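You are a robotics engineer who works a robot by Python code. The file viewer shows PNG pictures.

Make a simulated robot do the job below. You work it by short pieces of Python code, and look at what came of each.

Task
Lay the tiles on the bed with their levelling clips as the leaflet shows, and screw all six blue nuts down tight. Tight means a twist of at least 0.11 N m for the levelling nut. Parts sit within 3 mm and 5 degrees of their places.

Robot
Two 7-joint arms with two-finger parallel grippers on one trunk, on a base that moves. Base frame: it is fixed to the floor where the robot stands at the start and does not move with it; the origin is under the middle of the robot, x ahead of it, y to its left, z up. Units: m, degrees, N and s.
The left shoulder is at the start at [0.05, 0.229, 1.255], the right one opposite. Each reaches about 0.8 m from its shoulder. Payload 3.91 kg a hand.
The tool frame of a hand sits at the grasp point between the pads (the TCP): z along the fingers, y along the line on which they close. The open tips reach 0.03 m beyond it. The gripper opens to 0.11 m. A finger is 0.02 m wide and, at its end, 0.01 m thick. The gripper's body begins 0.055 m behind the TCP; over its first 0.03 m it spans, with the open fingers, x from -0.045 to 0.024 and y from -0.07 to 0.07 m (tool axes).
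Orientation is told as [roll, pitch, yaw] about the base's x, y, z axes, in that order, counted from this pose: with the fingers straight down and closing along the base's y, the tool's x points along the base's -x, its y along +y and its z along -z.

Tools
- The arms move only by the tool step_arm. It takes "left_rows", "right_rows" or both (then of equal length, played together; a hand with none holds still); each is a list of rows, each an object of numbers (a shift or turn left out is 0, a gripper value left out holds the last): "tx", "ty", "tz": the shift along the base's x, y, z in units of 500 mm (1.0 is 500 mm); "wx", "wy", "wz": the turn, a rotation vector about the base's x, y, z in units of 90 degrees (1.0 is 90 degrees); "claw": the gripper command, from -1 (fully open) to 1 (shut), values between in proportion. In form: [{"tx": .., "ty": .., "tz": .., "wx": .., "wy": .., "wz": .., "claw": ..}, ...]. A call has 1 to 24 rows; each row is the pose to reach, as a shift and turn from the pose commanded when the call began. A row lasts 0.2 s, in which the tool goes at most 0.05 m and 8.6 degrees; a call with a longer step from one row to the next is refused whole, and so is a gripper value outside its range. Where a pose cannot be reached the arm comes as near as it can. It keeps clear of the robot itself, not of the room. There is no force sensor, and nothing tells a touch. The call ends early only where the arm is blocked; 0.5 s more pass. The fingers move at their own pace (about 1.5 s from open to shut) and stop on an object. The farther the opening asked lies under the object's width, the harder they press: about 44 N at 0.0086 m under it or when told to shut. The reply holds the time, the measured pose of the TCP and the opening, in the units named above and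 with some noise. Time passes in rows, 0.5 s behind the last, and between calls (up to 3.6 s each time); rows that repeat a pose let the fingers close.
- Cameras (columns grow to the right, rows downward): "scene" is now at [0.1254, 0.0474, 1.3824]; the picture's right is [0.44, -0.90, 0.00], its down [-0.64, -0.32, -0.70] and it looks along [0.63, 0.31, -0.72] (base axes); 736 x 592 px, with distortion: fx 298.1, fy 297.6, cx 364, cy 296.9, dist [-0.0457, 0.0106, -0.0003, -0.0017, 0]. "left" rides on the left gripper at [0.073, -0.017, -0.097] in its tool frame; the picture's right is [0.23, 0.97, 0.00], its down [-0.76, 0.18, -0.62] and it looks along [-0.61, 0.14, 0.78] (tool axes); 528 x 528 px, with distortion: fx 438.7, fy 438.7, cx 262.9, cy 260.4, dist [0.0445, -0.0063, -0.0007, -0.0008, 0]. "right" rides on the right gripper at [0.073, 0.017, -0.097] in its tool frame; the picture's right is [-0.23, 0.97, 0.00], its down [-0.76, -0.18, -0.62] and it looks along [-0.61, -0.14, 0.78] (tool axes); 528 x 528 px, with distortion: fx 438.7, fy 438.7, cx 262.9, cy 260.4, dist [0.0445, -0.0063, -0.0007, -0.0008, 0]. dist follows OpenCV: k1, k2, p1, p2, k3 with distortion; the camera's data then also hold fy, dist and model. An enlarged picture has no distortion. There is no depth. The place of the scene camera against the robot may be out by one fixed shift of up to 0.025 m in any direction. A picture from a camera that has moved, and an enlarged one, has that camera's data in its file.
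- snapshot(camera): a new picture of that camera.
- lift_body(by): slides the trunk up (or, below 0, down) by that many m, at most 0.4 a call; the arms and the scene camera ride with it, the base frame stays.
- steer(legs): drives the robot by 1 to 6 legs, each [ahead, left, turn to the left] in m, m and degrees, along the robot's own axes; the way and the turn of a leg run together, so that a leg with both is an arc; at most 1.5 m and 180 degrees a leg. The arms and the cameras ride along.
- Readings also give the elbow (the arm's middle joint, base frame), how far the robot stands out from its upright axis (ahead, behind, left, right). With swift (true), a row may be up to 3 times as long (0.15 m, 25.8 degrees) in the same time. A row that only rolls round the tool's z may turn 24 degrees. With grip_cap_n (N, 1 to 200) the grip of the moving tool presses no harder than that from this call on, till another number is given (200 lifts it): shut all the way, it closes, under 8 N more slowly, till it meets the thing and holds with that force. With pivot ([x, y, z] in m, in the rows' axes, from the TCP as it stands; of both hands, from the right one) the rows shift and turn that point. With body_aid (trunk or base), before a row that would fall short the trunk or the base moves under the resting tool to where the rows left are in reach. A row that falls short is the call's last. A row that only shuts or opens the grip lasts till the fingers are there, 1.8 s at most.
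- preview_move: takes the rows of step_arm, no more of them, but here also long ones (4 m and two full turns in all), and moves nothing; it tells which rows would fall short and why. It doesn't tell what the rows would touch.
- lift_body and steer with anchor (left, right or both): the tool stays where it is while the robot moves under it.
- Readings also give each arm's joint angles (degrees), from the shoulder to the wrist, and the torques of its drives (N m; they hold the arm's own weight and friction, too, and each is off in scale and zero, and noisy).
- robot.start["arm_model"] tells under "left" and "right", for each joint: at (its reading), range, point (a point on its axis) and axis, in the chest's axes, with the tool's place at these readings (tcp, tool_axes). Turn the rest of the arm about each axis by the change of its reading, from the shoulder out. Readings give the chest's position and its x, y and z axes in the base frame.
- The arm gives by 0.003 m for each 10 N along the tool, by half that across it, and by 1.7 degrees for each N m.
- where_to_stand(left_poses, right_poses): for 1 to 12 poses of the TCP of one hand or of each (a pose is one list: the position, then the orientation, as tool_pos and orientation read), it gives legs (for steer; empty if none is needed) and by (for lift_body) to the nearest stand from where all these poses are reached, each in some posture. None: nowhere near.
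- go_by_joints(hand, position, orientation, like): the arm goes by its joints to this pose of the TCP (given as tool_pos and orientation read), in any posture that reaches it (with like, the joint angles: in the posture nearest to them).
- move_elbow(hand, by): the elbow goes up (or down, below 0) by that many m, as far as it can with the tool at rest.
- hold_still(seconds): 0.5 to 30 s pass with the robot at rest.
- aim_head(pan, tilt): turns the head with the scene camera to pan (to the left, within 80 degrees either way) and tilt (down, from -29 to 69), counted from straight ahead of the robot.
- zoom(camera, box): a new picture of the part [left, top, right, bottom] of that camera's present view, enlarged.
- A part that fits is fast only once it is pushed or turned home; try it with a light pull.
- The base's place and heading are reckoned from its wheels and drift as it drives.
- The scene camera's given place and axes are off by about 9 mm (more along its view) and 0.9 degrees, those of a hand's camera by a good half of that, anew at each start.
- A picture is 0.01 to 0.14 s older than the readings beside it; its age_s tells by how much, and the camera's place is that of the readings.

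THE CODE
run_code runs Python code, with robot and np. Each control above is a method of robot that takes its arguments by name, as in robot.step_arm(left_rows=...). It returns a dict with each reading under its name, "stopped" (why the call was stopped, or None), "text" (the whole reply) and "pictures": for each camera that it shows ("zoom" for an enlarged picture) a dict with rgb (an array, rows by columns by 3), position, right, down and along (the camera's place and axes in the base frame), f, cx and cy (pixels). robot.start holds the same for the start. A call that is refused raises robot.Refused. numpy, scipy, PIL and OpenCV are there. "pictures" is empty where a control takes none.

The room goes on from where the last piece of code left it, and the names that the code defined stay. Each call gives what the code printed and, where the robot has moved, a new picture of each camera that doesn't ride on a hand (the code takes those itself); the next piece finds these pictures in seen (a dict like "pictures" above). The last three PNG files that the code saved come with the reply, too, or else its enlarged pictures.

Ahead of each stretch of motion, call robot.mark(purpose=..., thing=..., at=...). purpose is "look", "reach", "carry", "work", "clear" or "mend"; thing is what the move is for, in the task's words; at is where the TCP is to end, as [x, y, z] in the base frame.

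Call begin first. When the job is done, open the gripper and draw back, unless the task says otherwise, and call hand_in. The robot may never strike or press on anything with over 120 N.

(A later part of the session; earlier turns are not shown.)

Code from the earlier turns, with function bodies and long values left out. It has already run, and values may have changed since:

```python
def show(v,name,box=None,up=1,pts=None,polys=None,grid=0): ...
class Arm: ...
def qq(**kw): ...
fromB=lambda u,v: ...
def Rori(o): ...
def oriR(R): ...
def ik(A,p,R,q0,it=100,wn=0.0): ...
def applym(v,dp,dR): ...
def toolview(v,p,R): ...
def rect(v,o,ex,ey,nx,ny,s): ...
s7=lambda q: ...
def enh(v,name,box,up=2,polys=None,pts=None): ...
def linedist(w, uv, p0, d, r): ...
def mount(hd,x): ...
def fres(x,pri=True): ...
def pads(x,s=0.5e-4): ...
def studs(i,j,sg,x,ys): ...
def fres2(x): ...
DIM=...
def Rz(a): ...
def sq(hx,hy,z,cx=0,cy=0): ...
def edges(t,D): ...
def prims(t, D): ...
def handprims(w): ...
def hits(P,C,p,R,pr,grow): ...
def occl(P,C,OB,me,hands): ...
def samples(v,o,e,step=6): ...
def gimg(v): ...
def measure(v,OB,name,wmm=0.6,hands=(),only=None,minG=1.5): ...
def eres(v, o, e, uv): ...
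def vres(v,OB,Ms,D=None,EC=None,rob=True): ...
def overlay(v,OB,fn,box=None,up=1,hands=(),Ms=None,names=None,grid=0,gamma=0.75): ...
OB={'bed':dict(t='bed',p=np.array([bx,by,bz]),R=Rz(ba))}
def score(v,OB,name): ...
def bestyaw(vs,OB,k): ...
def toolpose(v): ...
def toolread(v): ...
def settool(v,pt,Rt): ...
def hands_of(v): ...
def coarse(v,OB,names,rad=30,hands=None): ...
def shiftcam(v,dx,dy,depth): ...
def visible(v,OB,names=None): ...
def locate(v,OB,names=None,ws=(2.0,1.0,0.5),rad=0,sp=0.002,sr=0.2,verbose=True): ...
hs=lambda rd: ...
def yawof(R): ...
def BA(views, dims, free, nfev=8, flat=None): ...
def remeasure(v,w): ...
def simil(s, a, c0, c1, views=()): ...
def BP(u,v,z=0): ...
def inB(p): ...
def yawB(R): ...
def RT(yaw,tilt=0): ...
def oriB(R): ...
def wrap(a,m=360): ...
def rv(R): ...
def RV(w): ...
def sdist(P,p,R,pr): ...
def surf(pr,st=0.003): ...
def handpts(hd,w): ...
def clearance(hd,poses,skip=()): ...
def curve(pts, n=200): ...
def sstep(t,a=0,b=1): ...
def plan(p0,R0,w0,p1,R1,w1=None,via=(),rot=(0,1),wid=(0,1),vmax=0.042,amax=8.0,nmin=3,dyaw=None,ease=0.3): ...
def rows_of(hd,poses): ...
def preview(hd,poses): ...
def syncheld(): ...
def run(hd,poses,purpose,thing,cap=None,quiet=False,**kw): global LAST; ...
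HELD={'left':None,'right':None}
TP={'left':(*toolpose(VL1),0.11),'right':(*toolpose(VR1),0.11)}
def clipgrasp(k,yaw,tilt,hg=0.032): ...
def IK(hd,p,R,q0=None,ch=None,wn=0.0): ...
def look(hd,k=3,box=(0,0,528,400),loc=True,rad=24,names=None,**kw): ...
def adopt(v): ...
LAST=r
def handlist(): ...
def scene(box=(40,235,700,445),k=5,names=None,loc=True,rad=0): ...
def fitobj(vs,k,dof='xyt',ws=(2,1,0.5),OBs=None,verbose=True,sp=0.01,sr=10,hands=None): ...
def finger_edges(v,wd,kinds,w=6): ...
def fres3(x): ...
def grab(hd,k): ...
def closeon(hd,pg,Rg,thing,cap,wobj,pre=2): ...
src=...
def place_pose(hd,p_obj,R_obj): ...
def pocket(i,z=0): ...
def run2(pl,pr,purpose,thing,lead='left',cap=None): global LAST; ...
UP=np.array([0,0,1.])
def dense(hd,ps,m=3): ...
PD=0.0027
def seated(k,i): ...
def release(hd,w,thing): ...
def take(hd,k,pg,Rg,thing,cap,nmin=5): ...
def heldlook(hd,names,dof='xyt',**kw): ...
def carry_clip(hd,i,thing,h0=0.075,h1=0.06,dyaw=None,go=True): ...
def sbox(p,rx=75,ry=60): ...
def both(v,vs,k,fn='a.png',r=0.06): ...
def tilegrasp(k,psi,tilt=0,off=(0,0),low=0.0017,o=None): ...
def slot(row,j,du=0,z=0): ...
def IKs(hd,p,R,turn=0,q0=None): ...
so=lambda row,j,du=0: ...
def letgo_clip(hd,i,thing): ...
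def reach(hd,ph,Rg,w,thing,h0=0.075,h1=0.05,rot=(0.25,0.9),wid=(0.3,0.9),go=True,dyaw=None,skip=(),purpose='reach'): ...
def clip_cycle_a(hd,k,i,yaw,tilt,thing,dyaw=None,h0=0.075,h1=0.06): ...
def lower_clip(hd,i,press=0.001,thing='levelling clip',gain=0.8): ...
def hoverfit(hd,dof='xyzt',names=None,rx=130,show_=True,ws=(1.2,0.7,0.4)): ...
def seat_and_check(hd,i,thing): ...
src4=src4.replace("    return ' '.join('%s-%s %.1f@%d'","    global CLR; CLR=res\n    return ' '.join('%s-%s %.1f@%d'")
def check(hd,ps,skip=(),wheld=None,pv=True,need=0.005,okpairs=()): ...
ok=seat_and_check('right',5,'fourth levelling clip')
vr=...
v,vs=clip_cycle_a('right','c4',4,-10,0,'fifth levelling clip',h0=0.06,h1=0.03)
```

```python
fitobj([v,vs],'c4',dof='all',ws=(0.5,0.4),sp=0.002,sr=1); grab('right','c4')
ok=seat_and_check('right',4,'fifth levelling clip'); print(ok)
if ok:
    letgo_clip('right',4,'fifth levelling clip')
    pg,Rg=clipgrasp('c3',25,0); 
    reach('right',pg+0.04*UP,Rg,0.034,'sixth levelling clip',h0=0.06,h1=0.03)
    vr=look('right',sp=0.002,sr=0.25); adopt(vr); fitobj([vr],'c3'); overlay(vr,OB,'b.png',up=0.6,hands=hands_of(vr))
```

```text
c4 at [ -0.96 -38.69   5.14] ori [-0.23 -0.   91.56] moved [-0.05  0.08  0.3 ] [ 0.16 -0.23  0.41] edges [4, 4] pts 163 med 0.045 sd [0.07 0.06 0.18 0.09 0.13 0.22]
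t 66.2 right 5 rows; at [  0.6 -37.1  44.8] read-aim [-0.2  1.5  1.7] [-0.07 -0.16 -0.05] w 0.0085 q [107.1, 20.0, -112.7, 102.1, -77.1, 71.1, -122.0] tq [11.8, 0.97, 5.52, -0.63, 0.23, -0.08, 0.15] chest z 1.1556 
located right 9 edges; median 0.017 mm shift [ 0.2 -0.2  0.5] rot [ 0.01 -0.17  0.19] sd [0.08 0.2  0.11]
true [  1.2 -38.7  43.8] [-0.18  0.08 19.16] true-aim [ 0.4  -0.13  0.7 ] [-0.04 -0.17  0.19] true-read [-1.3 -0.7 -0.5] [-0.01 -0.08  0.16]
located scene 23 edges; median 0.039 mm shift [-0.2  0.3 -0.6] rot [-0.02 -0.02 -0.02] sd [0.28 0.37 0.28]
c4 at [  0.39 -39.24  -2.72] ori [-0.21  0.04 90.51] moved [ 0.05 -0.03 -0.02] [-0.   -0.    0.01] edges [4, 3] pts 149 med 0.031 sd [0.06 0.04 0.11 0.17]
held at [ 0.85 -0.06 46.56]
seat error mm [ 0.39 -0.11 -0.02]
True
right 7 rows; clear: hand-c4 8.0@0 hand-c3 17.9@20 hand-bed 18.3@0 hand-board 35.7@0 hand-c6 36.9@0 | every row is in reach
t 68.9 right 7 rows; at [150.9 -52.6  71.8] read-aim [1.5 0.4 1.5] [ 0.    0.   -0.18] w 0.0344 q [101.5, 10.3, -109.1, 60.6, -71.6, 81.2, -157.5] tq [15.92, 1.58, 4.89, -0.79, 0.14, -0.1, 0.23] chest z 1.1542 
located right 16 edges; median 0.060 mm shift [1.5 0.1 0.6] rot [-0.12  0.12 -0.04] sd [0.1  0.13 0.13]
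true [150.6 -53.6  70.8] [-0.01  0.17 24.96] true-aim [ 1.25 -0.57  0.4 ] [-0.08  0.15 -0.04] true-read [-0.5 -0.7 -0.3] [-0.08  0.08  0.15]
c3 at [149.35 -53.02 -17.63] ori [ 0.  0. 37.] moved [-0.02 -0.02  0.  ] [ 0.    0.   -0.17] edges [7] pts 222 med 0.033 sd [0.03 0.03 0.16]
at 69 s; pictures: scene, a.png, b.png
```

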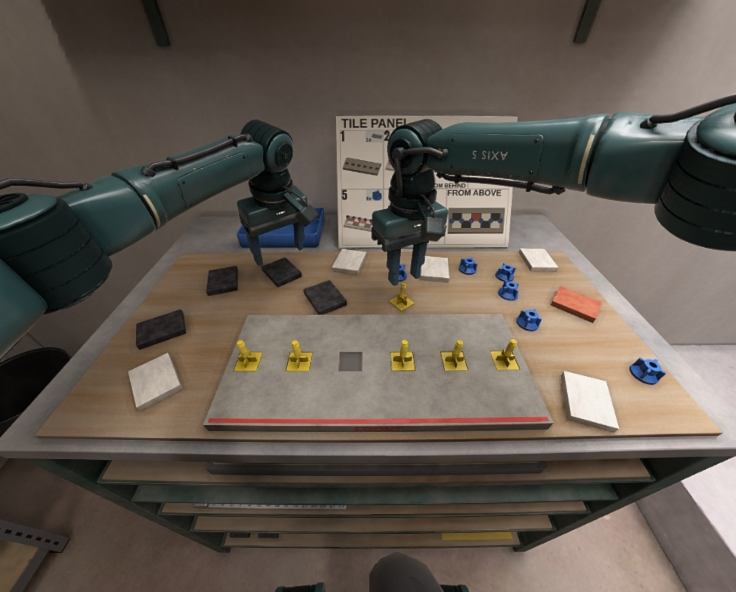

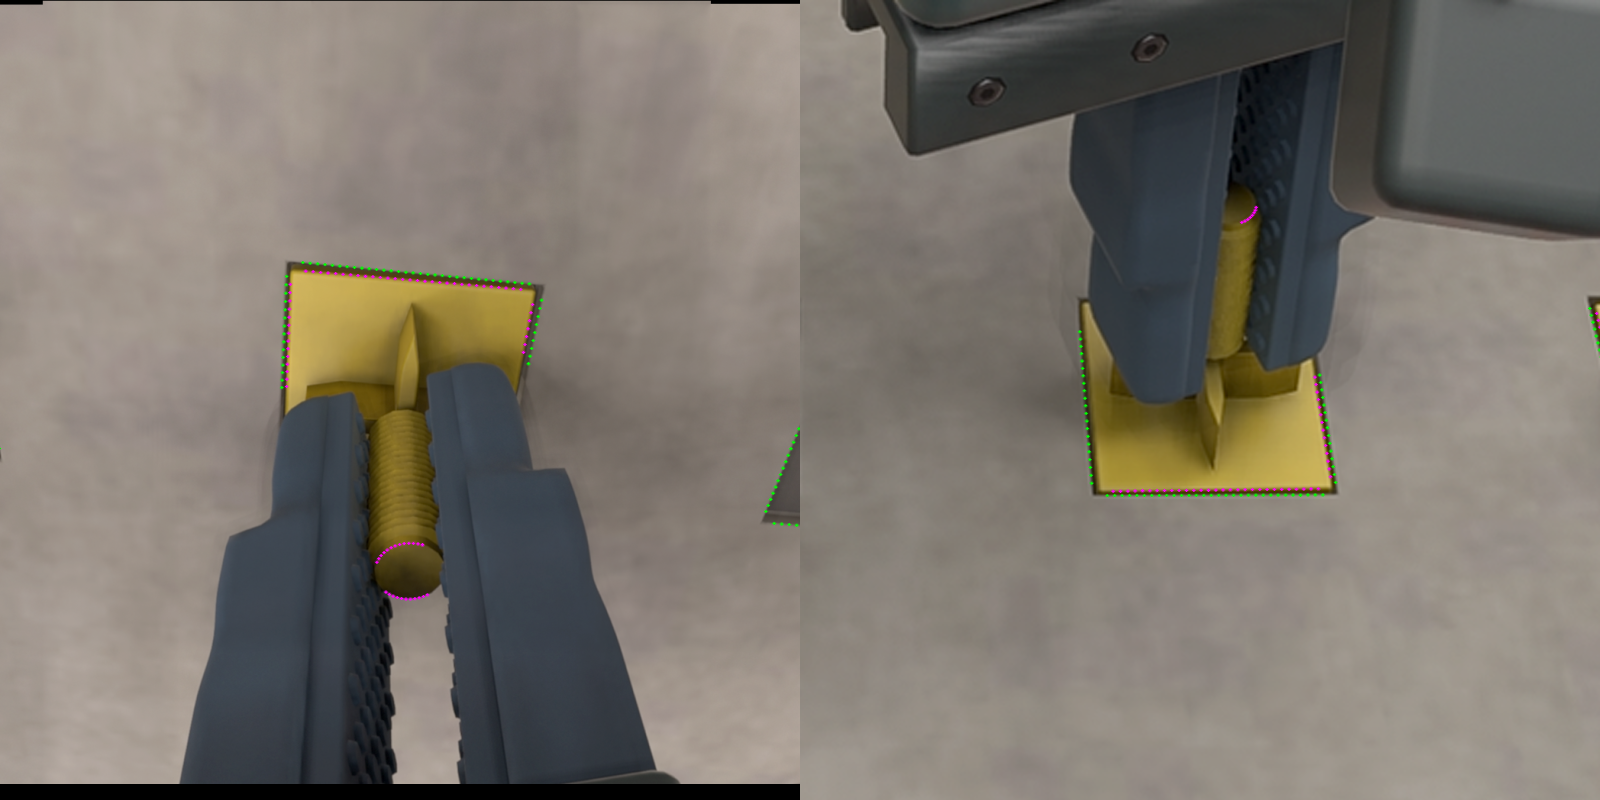

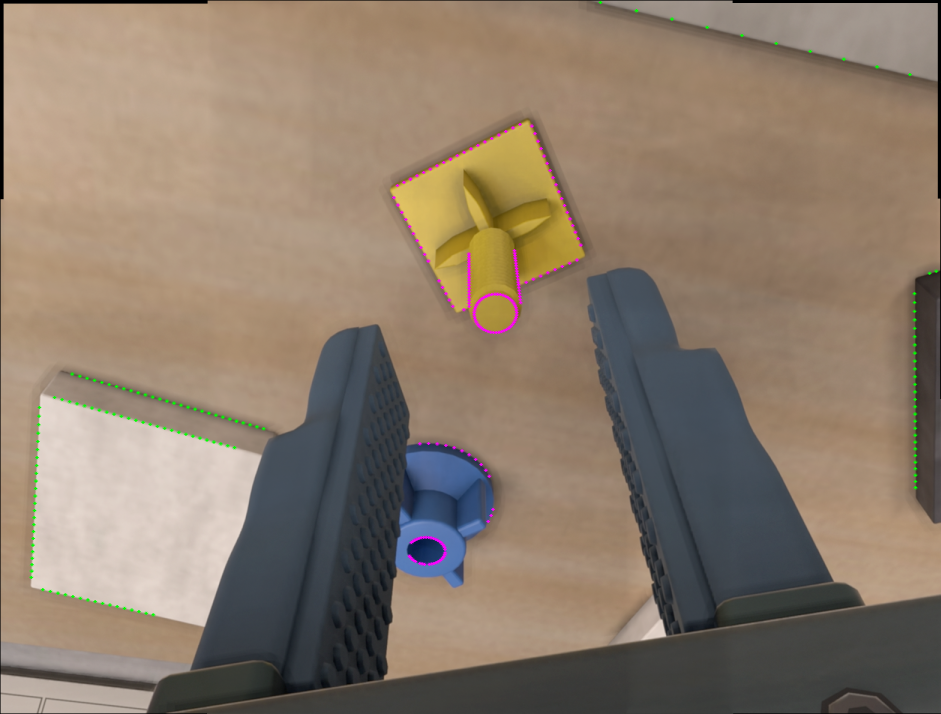

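```python
v,vs=clip_cycle_a('right','c3',3,25,0,'sixth levelling clip',h0=0.06,h1=0.03)
fitobj([v,vs],'c3',dof='all',ws=(0.5,0.4),sp=0.002,sr=1); grab('right','c3')
```

```text
t 71.7 right 6 rows; at [150.  -50.2  30.7] read-aim [0.6 2.8 0.4] [-0.05 -0.13 -0.18] w 0.0087 q [97.6, 10.0, -110.3, 60.8, -73.9, 77.5, -156.8] tq [15.8, 1.05, 4.96, -0.84, 0.22, -0.01, 0.18] chest z 1.1542 
c3 at [149.26 -53.26 -17.63] ori [ 0.    0.   37.36] moved [-0.08 -0.24  0.  ] [0.   0.   0.36] edges [4] pts 111 med 0.024 sd [0.04 0.04 0.21]
[ 0.1752 -0.1849 48.    ]
[  0.    0.  -12.4]
right 9 rows; clear: c3-board 4.7@0 c3-bed 5.3@26 hand-board 22.7@0 hand-bed 23.3@26 c3-c4 37.1@17 | every row is in reach
t 73.9 right 9 rows; at [-0.4 40.9 54. ] read-aim [-0.6  1.7  1. ] [ 0.27 -0.16 -0.22] w 0.0086 q [108.2, 6.1, -111.9, 92.2, -71.6, 70.2, -87.8] tq [12.28, 1.78, 5.55, -1.36, 0.16, -0.09, 0.13] chest z 1.1571 
located right 13 edges; median 0.045 mm shift [-1.5 -0.5  0.1] rot [0.5  0.08 0.01] sd [0.12 0.13 0.14]
true [-1.3 40.1 53. ] [  0.51   0.02 -12.35] true-aim [-1.46  0.87 -0.03] [ 0.5  -0.09  0.01] true-read [-2.1 -1.3 -0.8] [0.21 0.08 0.26]
located scene 23 edges; median 0.066 mm shift [-0.4  0.1 -0.5] rot [ 0.01 -0.03 -0.03] sd [0.33 0.36 0.27]
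c3 at [-2.6  41.03  6.77] ori [ 0.5  -0.09  0.69] moved [-1.22  0.62  1.79] [-0.    0.    0.68] edges [4, 4] pts 142 med 0.109 sd [0.1  0.04 0.14 0.24]
held at [ 1.5   0.18 46.21]
off [-2.6   1.91  6.77]
c3 at [-2.78 40.9   6.66] ori [0.35 0.28 0.01] moved [-0.18 -0.13 -0.11] [-0.15  0.37 -0.67] edges [4, 4] pts 163 med 0.047 sd [0.07 0.05 0.17 0.09 0.13 0.23]
at 74 s; pictures: scene, a.png
```

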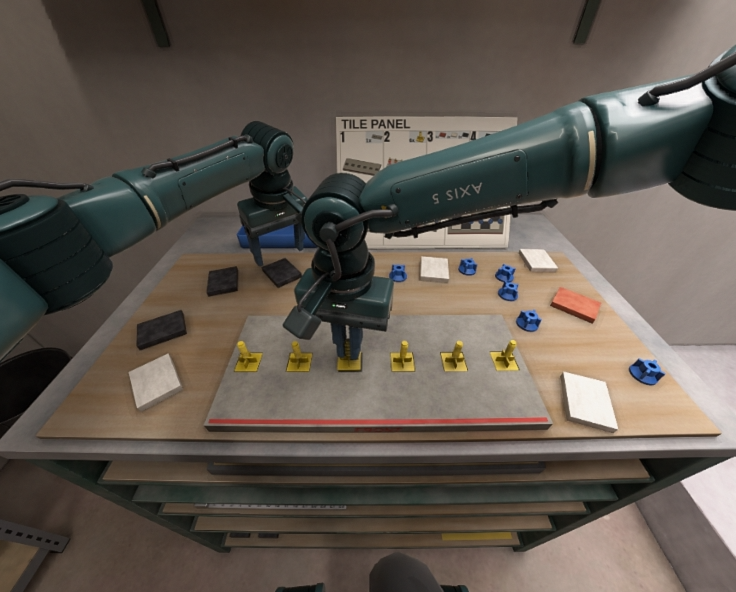

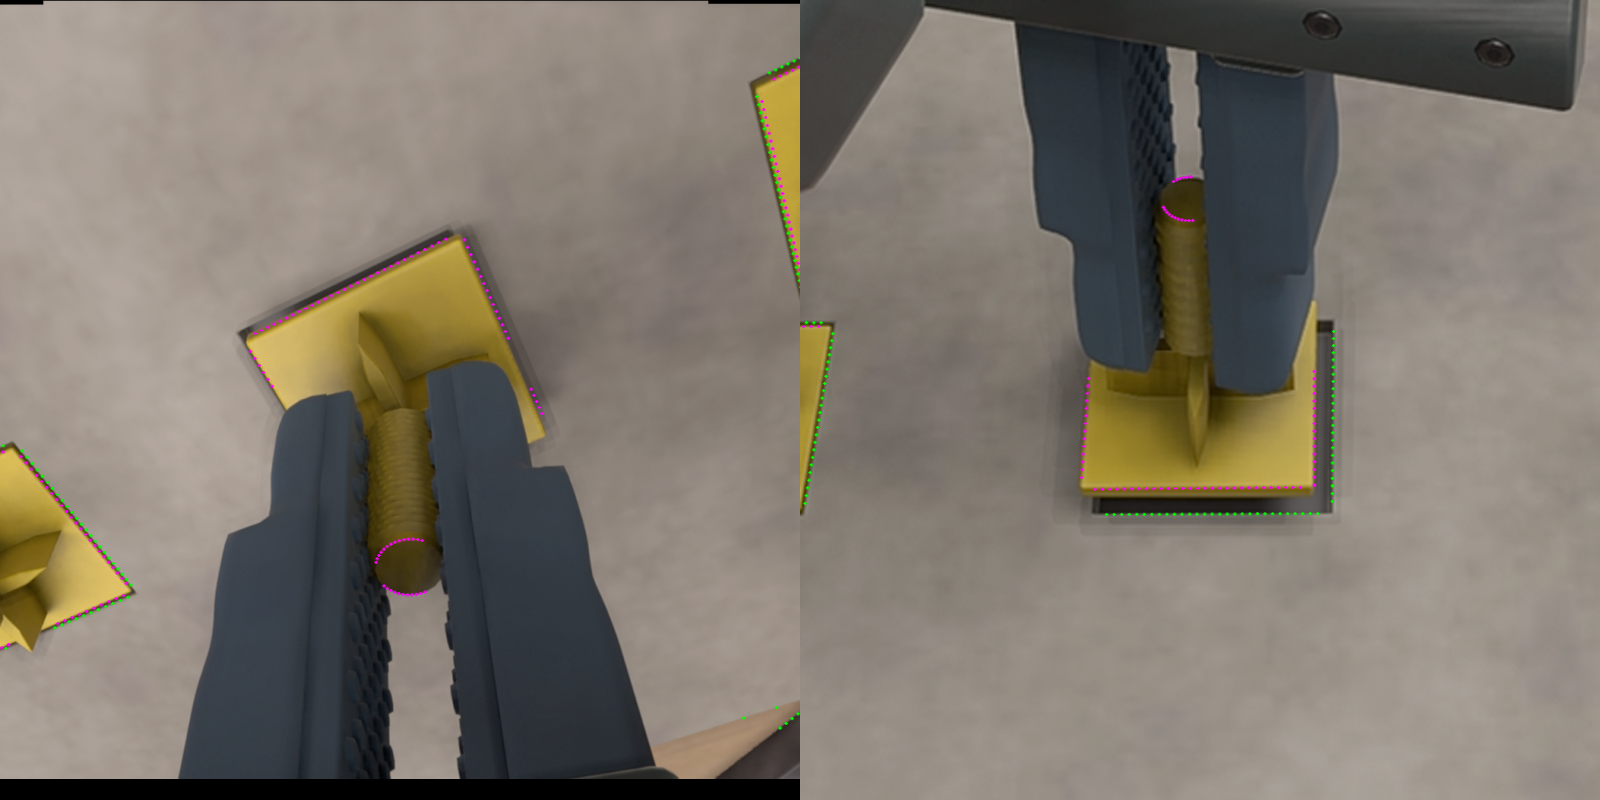

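```python
lower_clip.__defaults__=(0.001,'levelling clip',0.85)
ok=seat_and_check('right',3,'sixth levelling clip'); print(ok)
```

```text
t 75.0 right 5 rows; at [ 1.  39.8 45.7] read-aim [0.1 0.9 2.8] [-0.4   0.37 -0.12] w 0.0086 q [107.2, 5.8, -112.6, 91.3, -72.2, 70.0, -88.3] tq [10.74, 2.31, 4.16, -1.38, -0.37, -0.36, 0.15] chest z 1.1572 
located right 12 edges; median 0.043 mm shift [-0.3  2.7  2.4] rot [-0.95  0.08 -0.14] sd [0.13 0.14 0.14]
true [ 0.8 40.  45.3] [ -0.66  -0.08 -12.5 ] true-aim [-0.1   1.1   2.34] [-0.87  0.39 -0.14] true-read [-1.2 -0.2 -0. ] [-0.54  0.1   0.02]
located scene 23 edges; median 0.066 mm shift [-0.5  0.2 -0.5] rot [-0.01 -0.03 -0.05] sd [0.34 0.4  0.29]
c3 at [-0.75 39.75 -1.11] ori [-0.81  0.43 -0.27] moved [ 0.09 -0.05 -0.06] [-0.   -0.   -0.13] edges [2, 3] pts 75 med 0.073 sd [0.15 0.05 0.2  0.27]
held at [ 1.55 -0.01 46.37]
seat error mm [-0.75  0.63  1.59]
False
at 75 s; pictures: scene, a.png
```

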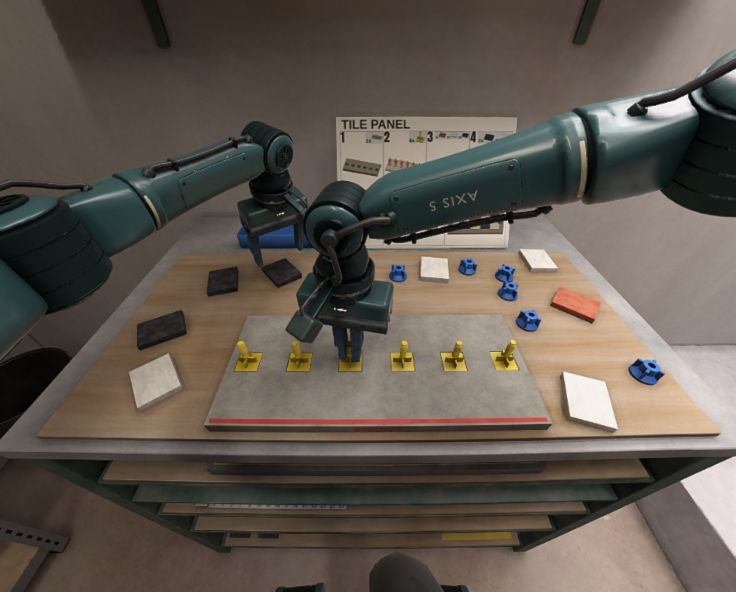

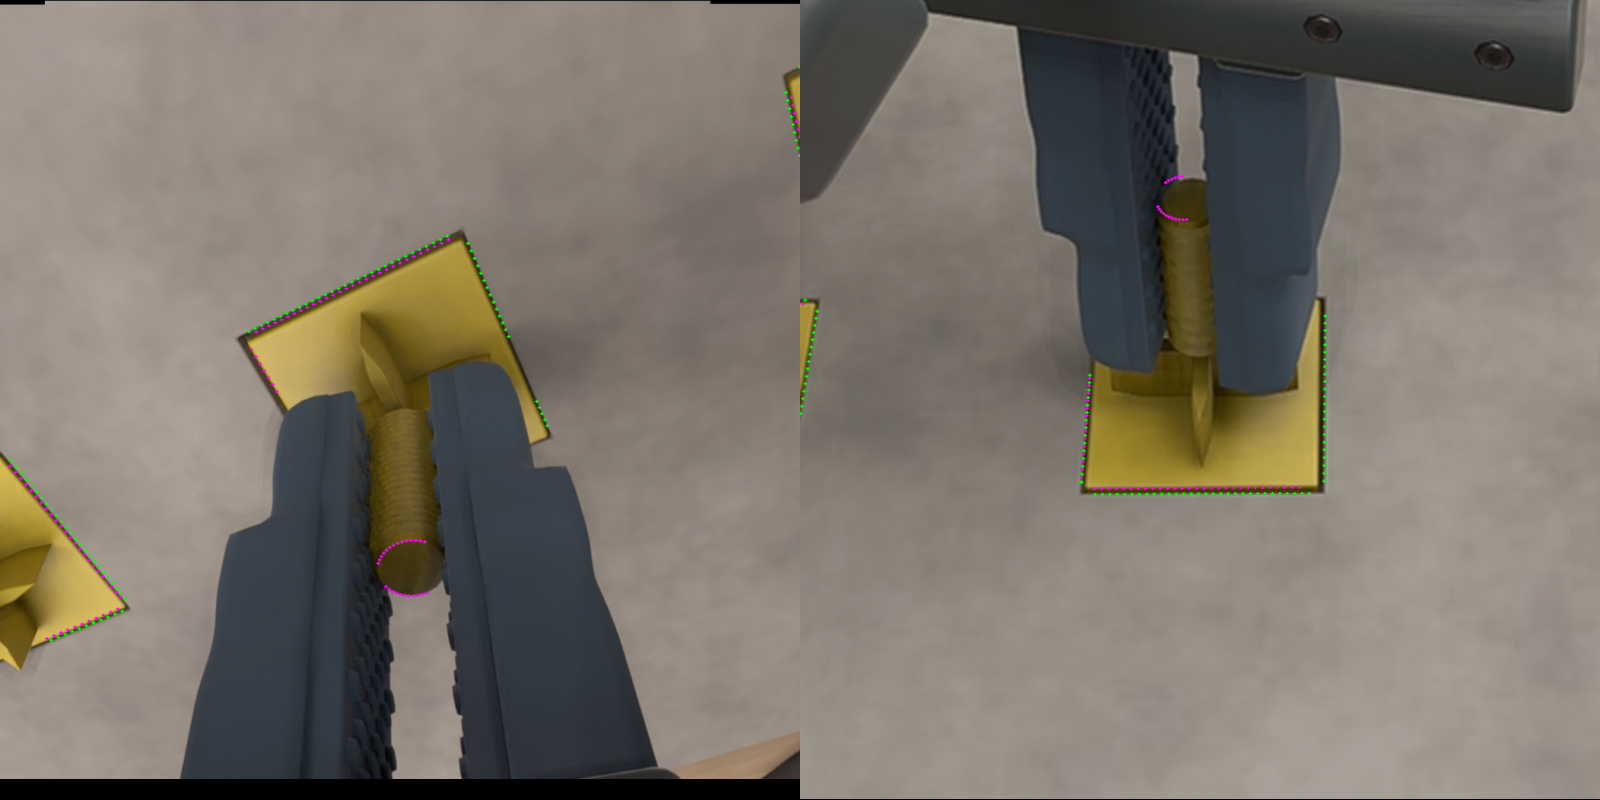

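```python
src=src.replace("        G=np.linalg.norm(np.gradient(I,0.33,axis=1),axis=-1);","""        if o['t']=='bed' and eid[0]=='p': I=I[...,2:]*1.7
        elif o['t']=='clip': I=((I[...,0]+I[...,1])/2-I[...,2])[...,None]*1.5
        G=np.linalg.norm(np.gradient(I,0.33,axis=1),axis=-1);""")
DIMk=dict(DIM); exec(src); DIM.update(DIMk)
OB['c3']=dict(t='clip',p=pocket(3,-PD),R=OB['bed']['R'],ontable=False)
settool(v,*v.aim[:2]); locate(v,OB,['bed'],sp=0.002,sr=0.25); locate(vs,OB,['bed'],ws=(0.6,)); fitobj([v,vs],'c3',dof='xyzt',ws=(0.6,0.4),sp=0.001,sr=1)
TP['right']=v.aim
letgo_clip('right',3,'sixth levelling clip')
pg,Rg=tilegrasp('r',-130.1)
reach('right',pg+0.045*UP,Rg,0.078,'red tile',h0=0.09,h1=0.07,rot=(0.15,0.95))
CL={1:'c1',2:'c2',3:'c3',4:'c4',5:'c6',6:'c5'}
vs=scene(box=(200,300,560,440),k=6,names=['bed'])
for i,k in CL.items():
    fitobj([vs],k,dof='all',ws=(0.8,0.4),sp=0.001,sr=1,OBs=dict(OB)); fitobj([vs],k,ws=(0.8,0.4),sp=0.001,sr=2); print('   off',np.round((inB(OB[k]['p'])-inB(pocket(i)))[:2]*1000,2))
show(vs,'a.png',up=0.8)
```

```text
located right 12 edges; median 0.029 mm shift [-2.1  0.9  0.1] rot [ 0.2  -0.06 -0.14] sd [0.11 0.1  0.12]
located scene 22 edges; median 0.043 mm shift [0.5 0.1 0.5] rot [-0.05  0.08  0.05] sd [0.35 0.4  0.31]
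c3 at [ 0.24 38.78 -2.88] ori [0. 0. 0.] moved [ 0.24 -0.34 -0.18] [0. 0. 0.] edges [1, 2] pts 23 med 0.167 sd [0.23 0.08 0.34 1.  ]
right 19 rows; clear: hand-c3 10.7@0 hand-bed 28.4@0 hand-r 36.7@56 hand-c2 39.7@0 hand-c4 40.2@0 | every row is in reach
t 80.2 right 19 rows; at [ 138.8 -387.6   49.9] read-aim [ 0.8 -0.2 -9.1] [-0.16  0.27 -0.48] w 0.0782 q [106.8, 46.8, -123.1, 65.6, -70.6, 76.7, -36.1] tq [13.64, -1.37, 5.05, -0.89, 0.11, -0.14, 0.23] chest z 1.1565 
located scene 26 edges; median 0.038 mm shift [-0.1 -0.2 -0.2] rot [0.   0.01 0.02] sd [0.27 0.26 0.22]
c1 at [ -0.73 194.77  -1.16] ori [ 0.03 -0.4  -0.13] moved [-1.32 -0.96  1.54] [ 0.03 -0.4  -0.1 ] edges [7] pts 139 med 0.177 sd [0.36 0.47 0.64 0.17 0.16 0.43]
c1 at [  0.25 195.57  -2.7 ] ori [0.   0.   1.49] moved [-0.34 -0.17  0.  ] [0.   0.   1.52] edges [7] pts 127 med 0.127 sd [0.06 0.07 0.38]
   off [ 0.25 -0.04]
c2 at [ -0.25 116.84  -1.73] ori [ 0.21 -0.46 -0.05] moved [-0.63 -0.25  0.97] [ 0.21 -0.46  0.15] edges [6] pts 115 med 0.029 sd [0.45 0.4  0.71 0.13 0.14 0.34]
c2 at [  0.33 117.04  -2.7 ] ori [ 0.    0.   -1.13] moved [-0.06 -0.04  0.  ] [ 0.    0.   -0.94] edges [6] pts 113 med 0.079 sd [0.06 0.06 0.34]
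   off [ 0.33 -0.32]
c3 at [ 0.43 39.68 -2.3 ] ori [ 0.33 -0.36  0.11] moved [0.19 0.9  0.4 ] [ 0.33 -0.36  0.11] edges [5] pts 115 med 0.033 sd [0.53 0.28 0.75 0.12 0.14 0.31]
c3 at [ 0.37 39.5  -2.7 ] ori [0.   0.   1.95] moved [0.13 0.72 0.  ] [0.   0.   1.95] edges [6] pts 119 med 0.052 sd [0.06 0.05 0.39]
   off [0.37 0.38]
c4 at [ -0.25 -39.25  -1.63] ori [-0.53  0.44 90.65] moved [-0.63 -0.01  1.07] [-0.44 -0.53  0.14] edges [6] pts 126 med 0.044 sd [0.57 0.09 0.72 0.12 0.13 0.32]
c4 at [  0.22 -39.15  -2.7 ] ori [ 0.    0.   88.31] moved [-0.16  0.09  0.  ] [ 0.   0.  -2.2] edges [6] pts 121 med 0.055 sd [0.06 0.04 0.37]
   off [ 0.22 -0.03]
c6 at [  -1.22 -117.31   -1.46] ori [-0.56  0.53 89.49] moved [-1.21  0.25  1.24] [-0.53 -0.56 -0.52] edges [7] pts 138 med 0.038 sd [0.48 0.1  0.58 0.12 0.14 0.32]
c6 at [  -0.54 -117.48   -2.7 ] ori [ 0.    0.   88.15] moved [-0.53  0.08  0.  ] [ 0.    0.   -1.86] edges [7] pts 133 med 0.076 sd [0.06 0.04 0.34]
   off [-0.54 -0.11]
c5 at [  -1.08 -194.51   -0.89] ori [-0.63  0.5  90.13] moved [-1.05  0.92  1.81] [-0.5  -0.63  0.08] edges [7] pts 148 med 0.078 sd [0.54 0.19 0.59 0.14 0.16 0.44]
c5 at [   0.03 -195.39   -2.7 ] ori [ 0.    0.   88.45] moved [0.06 0.04 0.  ] [ 0.   0.  -1.6] edges [7] pts 139 med 0.105 sd [0.07 0.05 0.4 ]
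   off [0.03 0.22]
at 80 s; pictures: scene, a.png
```

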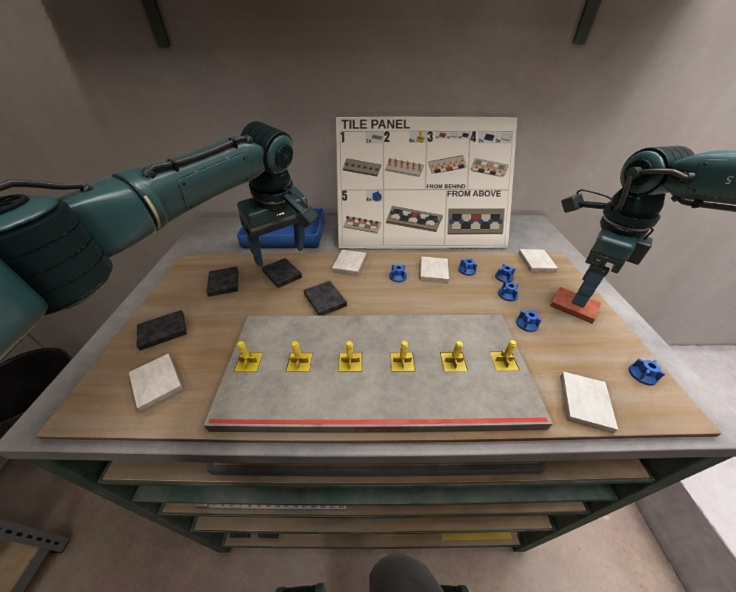

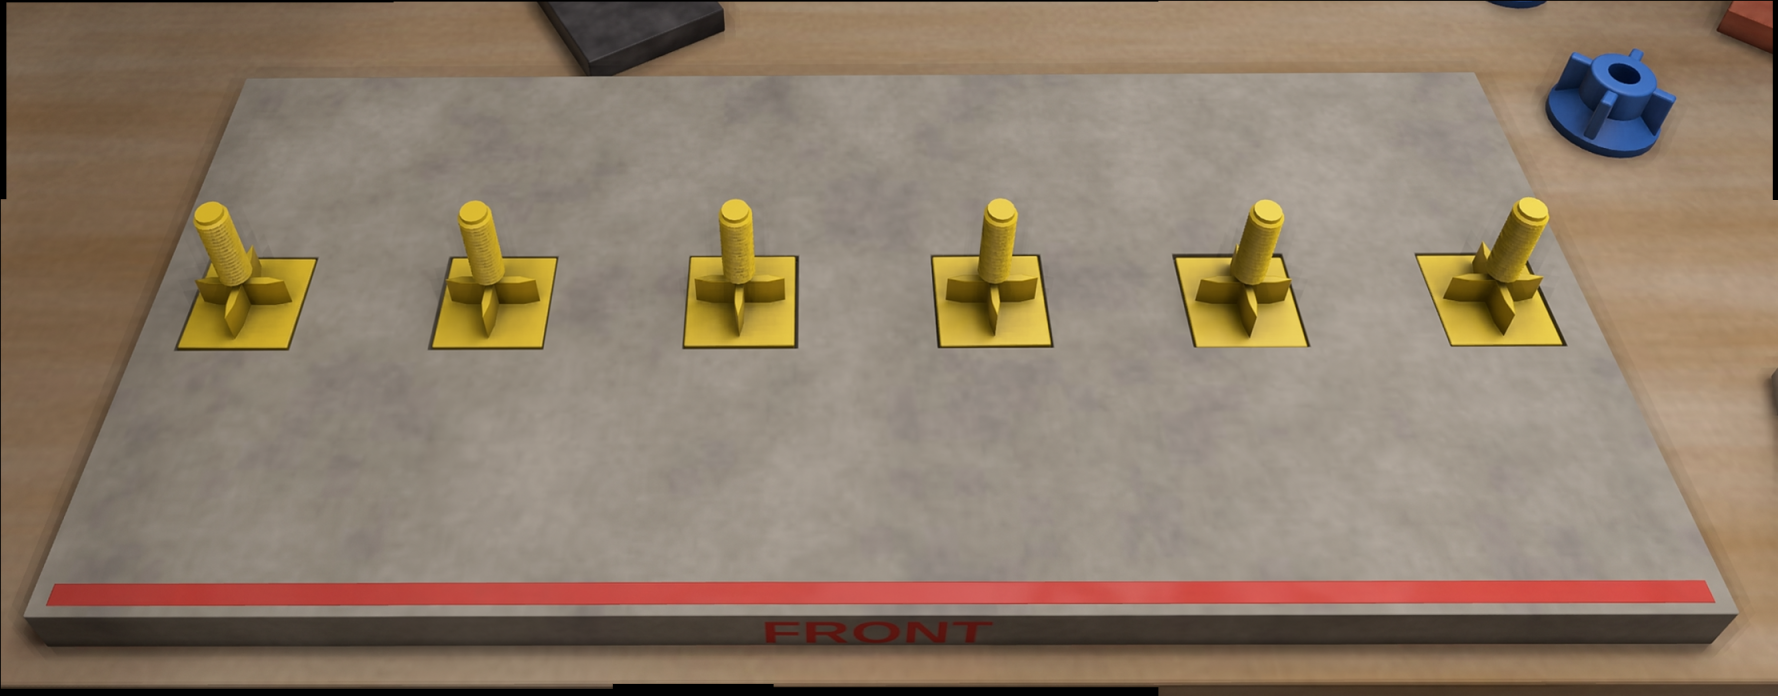

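```python
src=src.replace("elif o['t']=='clip': I=","elif o['t']=='clip' and eid!='top': I=")
DIMk=dict(DIM); exec(src); DIM.update(DIMk)
for i,k in CL.items():
    OB[k]=dict(t='clip',p=OB[k]['p'],R=OB['bed']['R'],ontable=False); fitobj([vs],k,ws=(0.8,0.4),sp=0.001,sr=1)
TP['right']=(np.array(LAST['right_tool_pos']),Rori(LAST['right_orientation']),0.078)
vr=look('right',sp=0.002,sr=0.25); adopt(vr); overlay(vr,OB,'b.png',up=0.6,hands=hands_of(vr))
vl=look('left',sp=0.002,sr=0.25); adopt(vl); overlay(vl,OB,'a.png',up=0.6,hands=hands_of(vl))
```

```text
c1 at [  0.26 195.57  -2.7 ] ori [0.   0.   1.11] moved [0.02 0.   0.  ] [0.   0.   1.11] edges [7] pts 136 med 0.064 sd [0.05 0.06 0.37]
c2 at [  0.27 117.04  -2.7 ] ori [0.   0.   1.21] moved [-0.06 -0.    0.  ] [0.   0.   1.21] edges [6] pts 120 med 0.024 sd [0.06 0.05 0.4 ]
c3 at [ 0.63 39.58 -2.7 ] ori [0.   0.   0.06] moved [0.26 0.08 0.  ] [0.   0.   0.06] edges [5] pts 117 med 0.101 sd [0.07 0.05 0.4 ]
c4 at [  0.28 -39.15  -2.7 ] ori [ 0.    0.   -1.42] moved [ 0.05 -0.    0.  ] [ 0.    0.   -1.42] edges [6] pts 125 med 0.045 sd [0.06 0.04 0.36]
c6 at [  -0.5  -117.49   -2.7 ] ori [ 0.   0.  -0.5] moved [ 0.05 -0.01  0.  ] [ 0.   0.  -0.5] edges [7] pts 149 med 0.063 sd [0.06 0.04 0.42]
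c5 at [  -0.07 -195.27   -2.7 ] ori [ 0.    0.   -0.08] moved [-0.1   0.12  0.  ] [ 0.    0.   -0.08] edges [7] pts 150 med 0.073 sd [0.07 0.04 0.44]
located right 6 edges; median 0.053 mm shift [ 1.9 -0.7 -0.9] rot [ 0.1  -0.01  0.17] sd [0.25 0.35 0.22]
true [ 140.5 -388.8   48.9] [  -0.13   -0.2  -130.4 ] true-aim [ 1.74 -1.24 -0.97] [ 0.09 -0.04  0.17] true-read [ 1.5 -1.5  0.1] [0.   0.04 0.14]
located left 8 edges; median 0.013 mm shift [ 1.4 -0.5  0.9] rot [ 0.1   0.04 -0.15] sd [0.25 0.21 0.28]
true [233.8 187.2  65.4] [  0.09 -13.06  38.33] true-aim [ 1.29 -0.96  1.08] [ 0.11  0.01 -0.15] true-read [-0.9 -1.6 -1.9] [ 0.11 -0.04 -0.  ]
at 80 s; pictures: b.png, a.png
```

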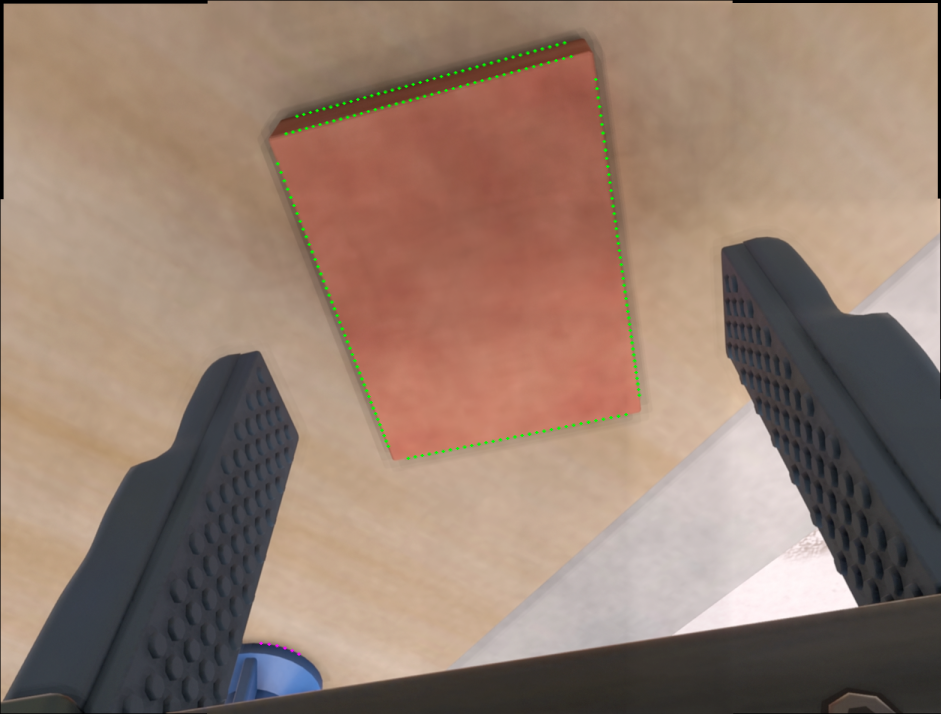

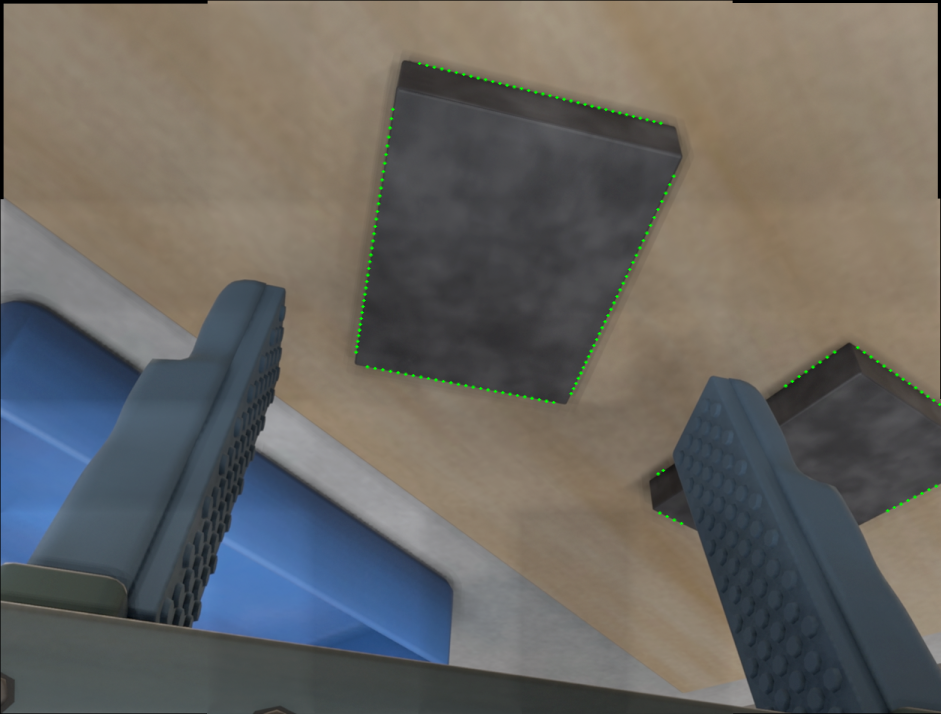

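```python
pg,Rg=tilegrasp('d3',38.5,13,low=0.002); print(clearance('left',[(pg,Rg,0.078)]))
take('left','d3',pg,Rg,'dark tile for the back row',30)
v=look('left',loc=False); fitobj([v],'d3',dof='xyzt',ws=(1.5,0.5),sp=0.003,sr=3); grab('left','d3'); print(HELD['left'][1]*1000, DIM['TW'])
overlay(v,OB,'a.png',up=0.8,hands=hands_of(v))
```

```text
hand-board 2.0@0 hand-d3 10.0@0 hand-d2 41.9@0 hand-back 44.3@0 hand-w2 62.0@0
t 82.7 left 6 rows; at [239.6 196.3  16.7] read-aim [-1.7  1.1  0.9] [ 0.14 -0.02  0.35] w 0.0573 q [83.6, 13.7, -85.0, 41.9, 71.3, -82.5, 67.5] tq [17.02, 0.07, 3.97, 0.9, -0.16, 0.02, 0.05] chest z 1.1565 
d3 at [244.93 198.15 -17.39] ori [  0.     0.   128.37] moved [-0.03  0.07  0.24] [ 0.    0.   -0.17] edges [4] pts 179 med 0.025 sd [0.05 0.1  0.08 0.08]
[ 2.8805  0.0743 33.4515] 0.057965742645378605
at 83 s; pictures: scene, a.png
```

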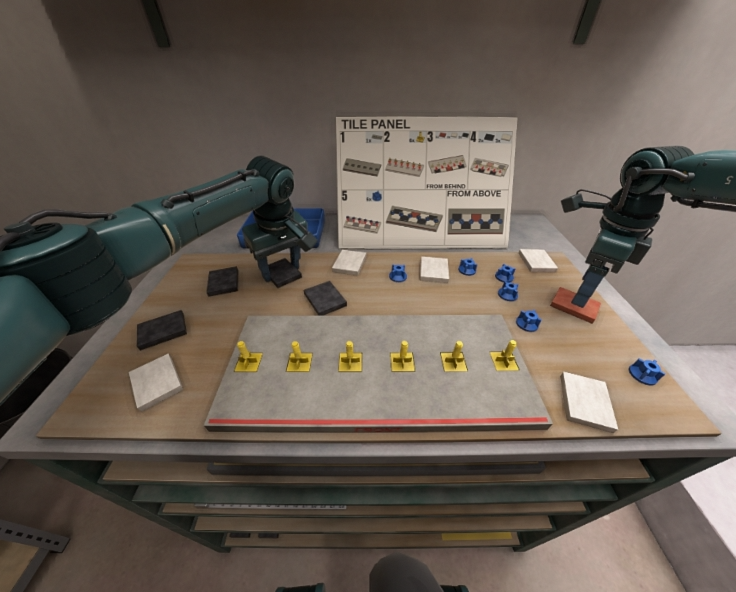

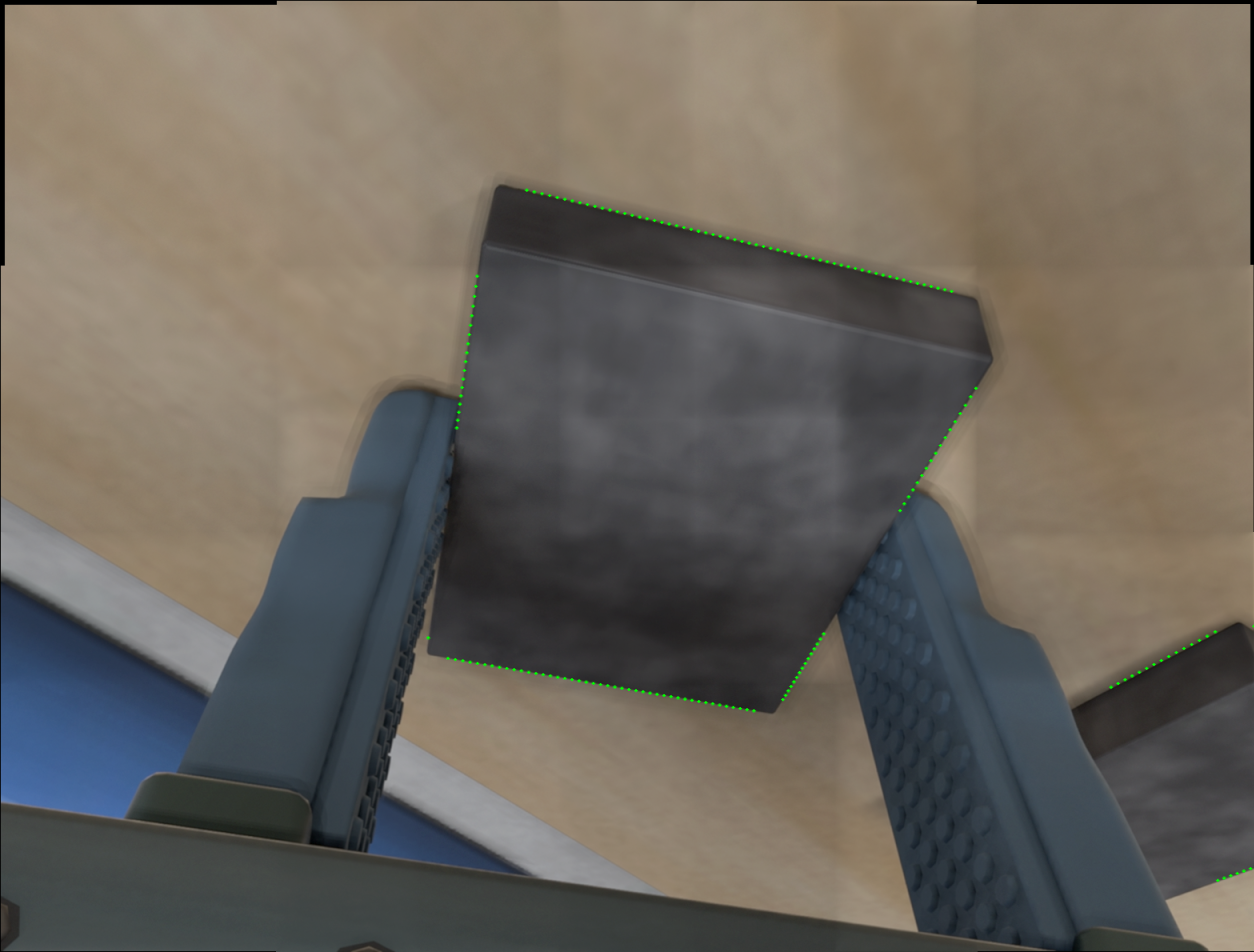

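```python
def tile_R(hd,psi):  # tile turn on the bed that gives the tool this yaw
    k,hp,hR=HELD[hd]; C=[OB['bed']['R']@Rz(a) for a in(0,np.pi)]
    return min(C,key=lambda Ro:abs(wrap(oriB(Ro@hR.T)[2]-psi)))
def carry_tile(hd,row,j,psi,du,thing,z=0.004,h0=0.07,h1=0.05,go=True,dyaw=None,rot=(0.15,0.85),a1=0.0,need=0.005):
    p1,R1=place_pose(hd,slot(row,j,du,z),tile_R(hd,psi)); p0=TP[hd][0]; out=OB['bed']['R']@[row*a1,0,0]
    ps=plan(*TP[hd],p1,R1,via=[p0+h0*UP,p0+h0*UP,p1+h1*UP+out,p1+0.7*h1*UP+out*0.5],rot=rot,dyaw=dyaw); print(np.round(oriB(R1),1))
    check(hd,ps,wheld=LAST[hd+'_width'],need=need)
    if go: run(hd,ps,'carry',thing)
    return ps
def tilehover(hd,row,j,r=0.085,ws=(1.2,0.6,0.4)):
    k=HELD[hd][0]; names=[n for n in OB if n!=k and OB[n]['t']!='nut']
    v=look(hd,names=names,sp=0.002,sr=0.25); adopt(v)
    vs=scene(box=sbox(OB[k]['p'],140,80),names=names)
    fitobj([v,vs],k,dof='all',ws=ws,sp=0.001,sr=0.5); grab(hd,k); print('held at',np.round(HELD[hd][1]*1000,2)); both(v,vs,k,r=r)
    print('off slot',np.round((inB(OB[k]['p'])-inB(slot(row,j)))*1000,2),'clips',[np.round((inB(OB[CL[i]]['p'])-inB(pocket(i)))[:2]*1000,2) for i in(j,j+1)])
    return v,vs
carry_tile('left',1,1,-90,0.022,'dark tile to the back row, left end',a1=0.01)
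v,vs=tilehover('left',1,1)
```

```text
[  0.  -13.  -89.9]
left 20 rows; clear: d3-bed 4.3@59 d3-board 5.5@0 hand-bed 6.1@59 hand-board 7.2@0 d3-c1 7.4@59 | every row is in reach
t 87.1 left 20 rows; at [ 52.7 161.4  37.5] read-aim [0.2 0.2 0.3] [ 0.1  -0.1   0.42] w 0.0573 q [79.3, 44.0, -80.7, 99.7, 90.1, -82.3, -35.2] tq [12.63, 1.14, 7.09, 1.33, 0.14, 0.15, 0.06] chest z 1.1576 
located left 13 edges; median 0.064 mm shift [-1.6  1.2  0. ] rot [ 0.24 -0.04  0.36] sd [0.08 0.11 0.14]
true [ 52.1 163.3  36.9] [  0.12 -12.79 -89.54] true-aim [-0.39  2.07 -0.31] [ 0.21 -0.11  0.36] true-read [ 0.1  2.4 -0. ] [ 0.32 -0.1  -0.01]
located scene 58 edges; median 0.060 mm shift [-0.4 -0.  -0.5] rot [ 0.01 -0.02 -0.  ] sd [0.15 0.13 0.14]
d3 at [ 52.35 158.22   3.35] ori [ 0.27 -0.28  0.51] moved [ 0.07 -0.46 -0.33] [ 0.06 -0.17  0.15] edges [4, 4] pts 235 med 0.022 sd [0.04 0.05 0.06 0.11 0.12 0.07]
held at [ 2.51  0.14 33.87]
off slot [21.78  1.74  3.35] clips [array([ 0.26, -0.03]), array([ 0.27, -0.33])]
at 87 s; pictures: scene, a.png
```

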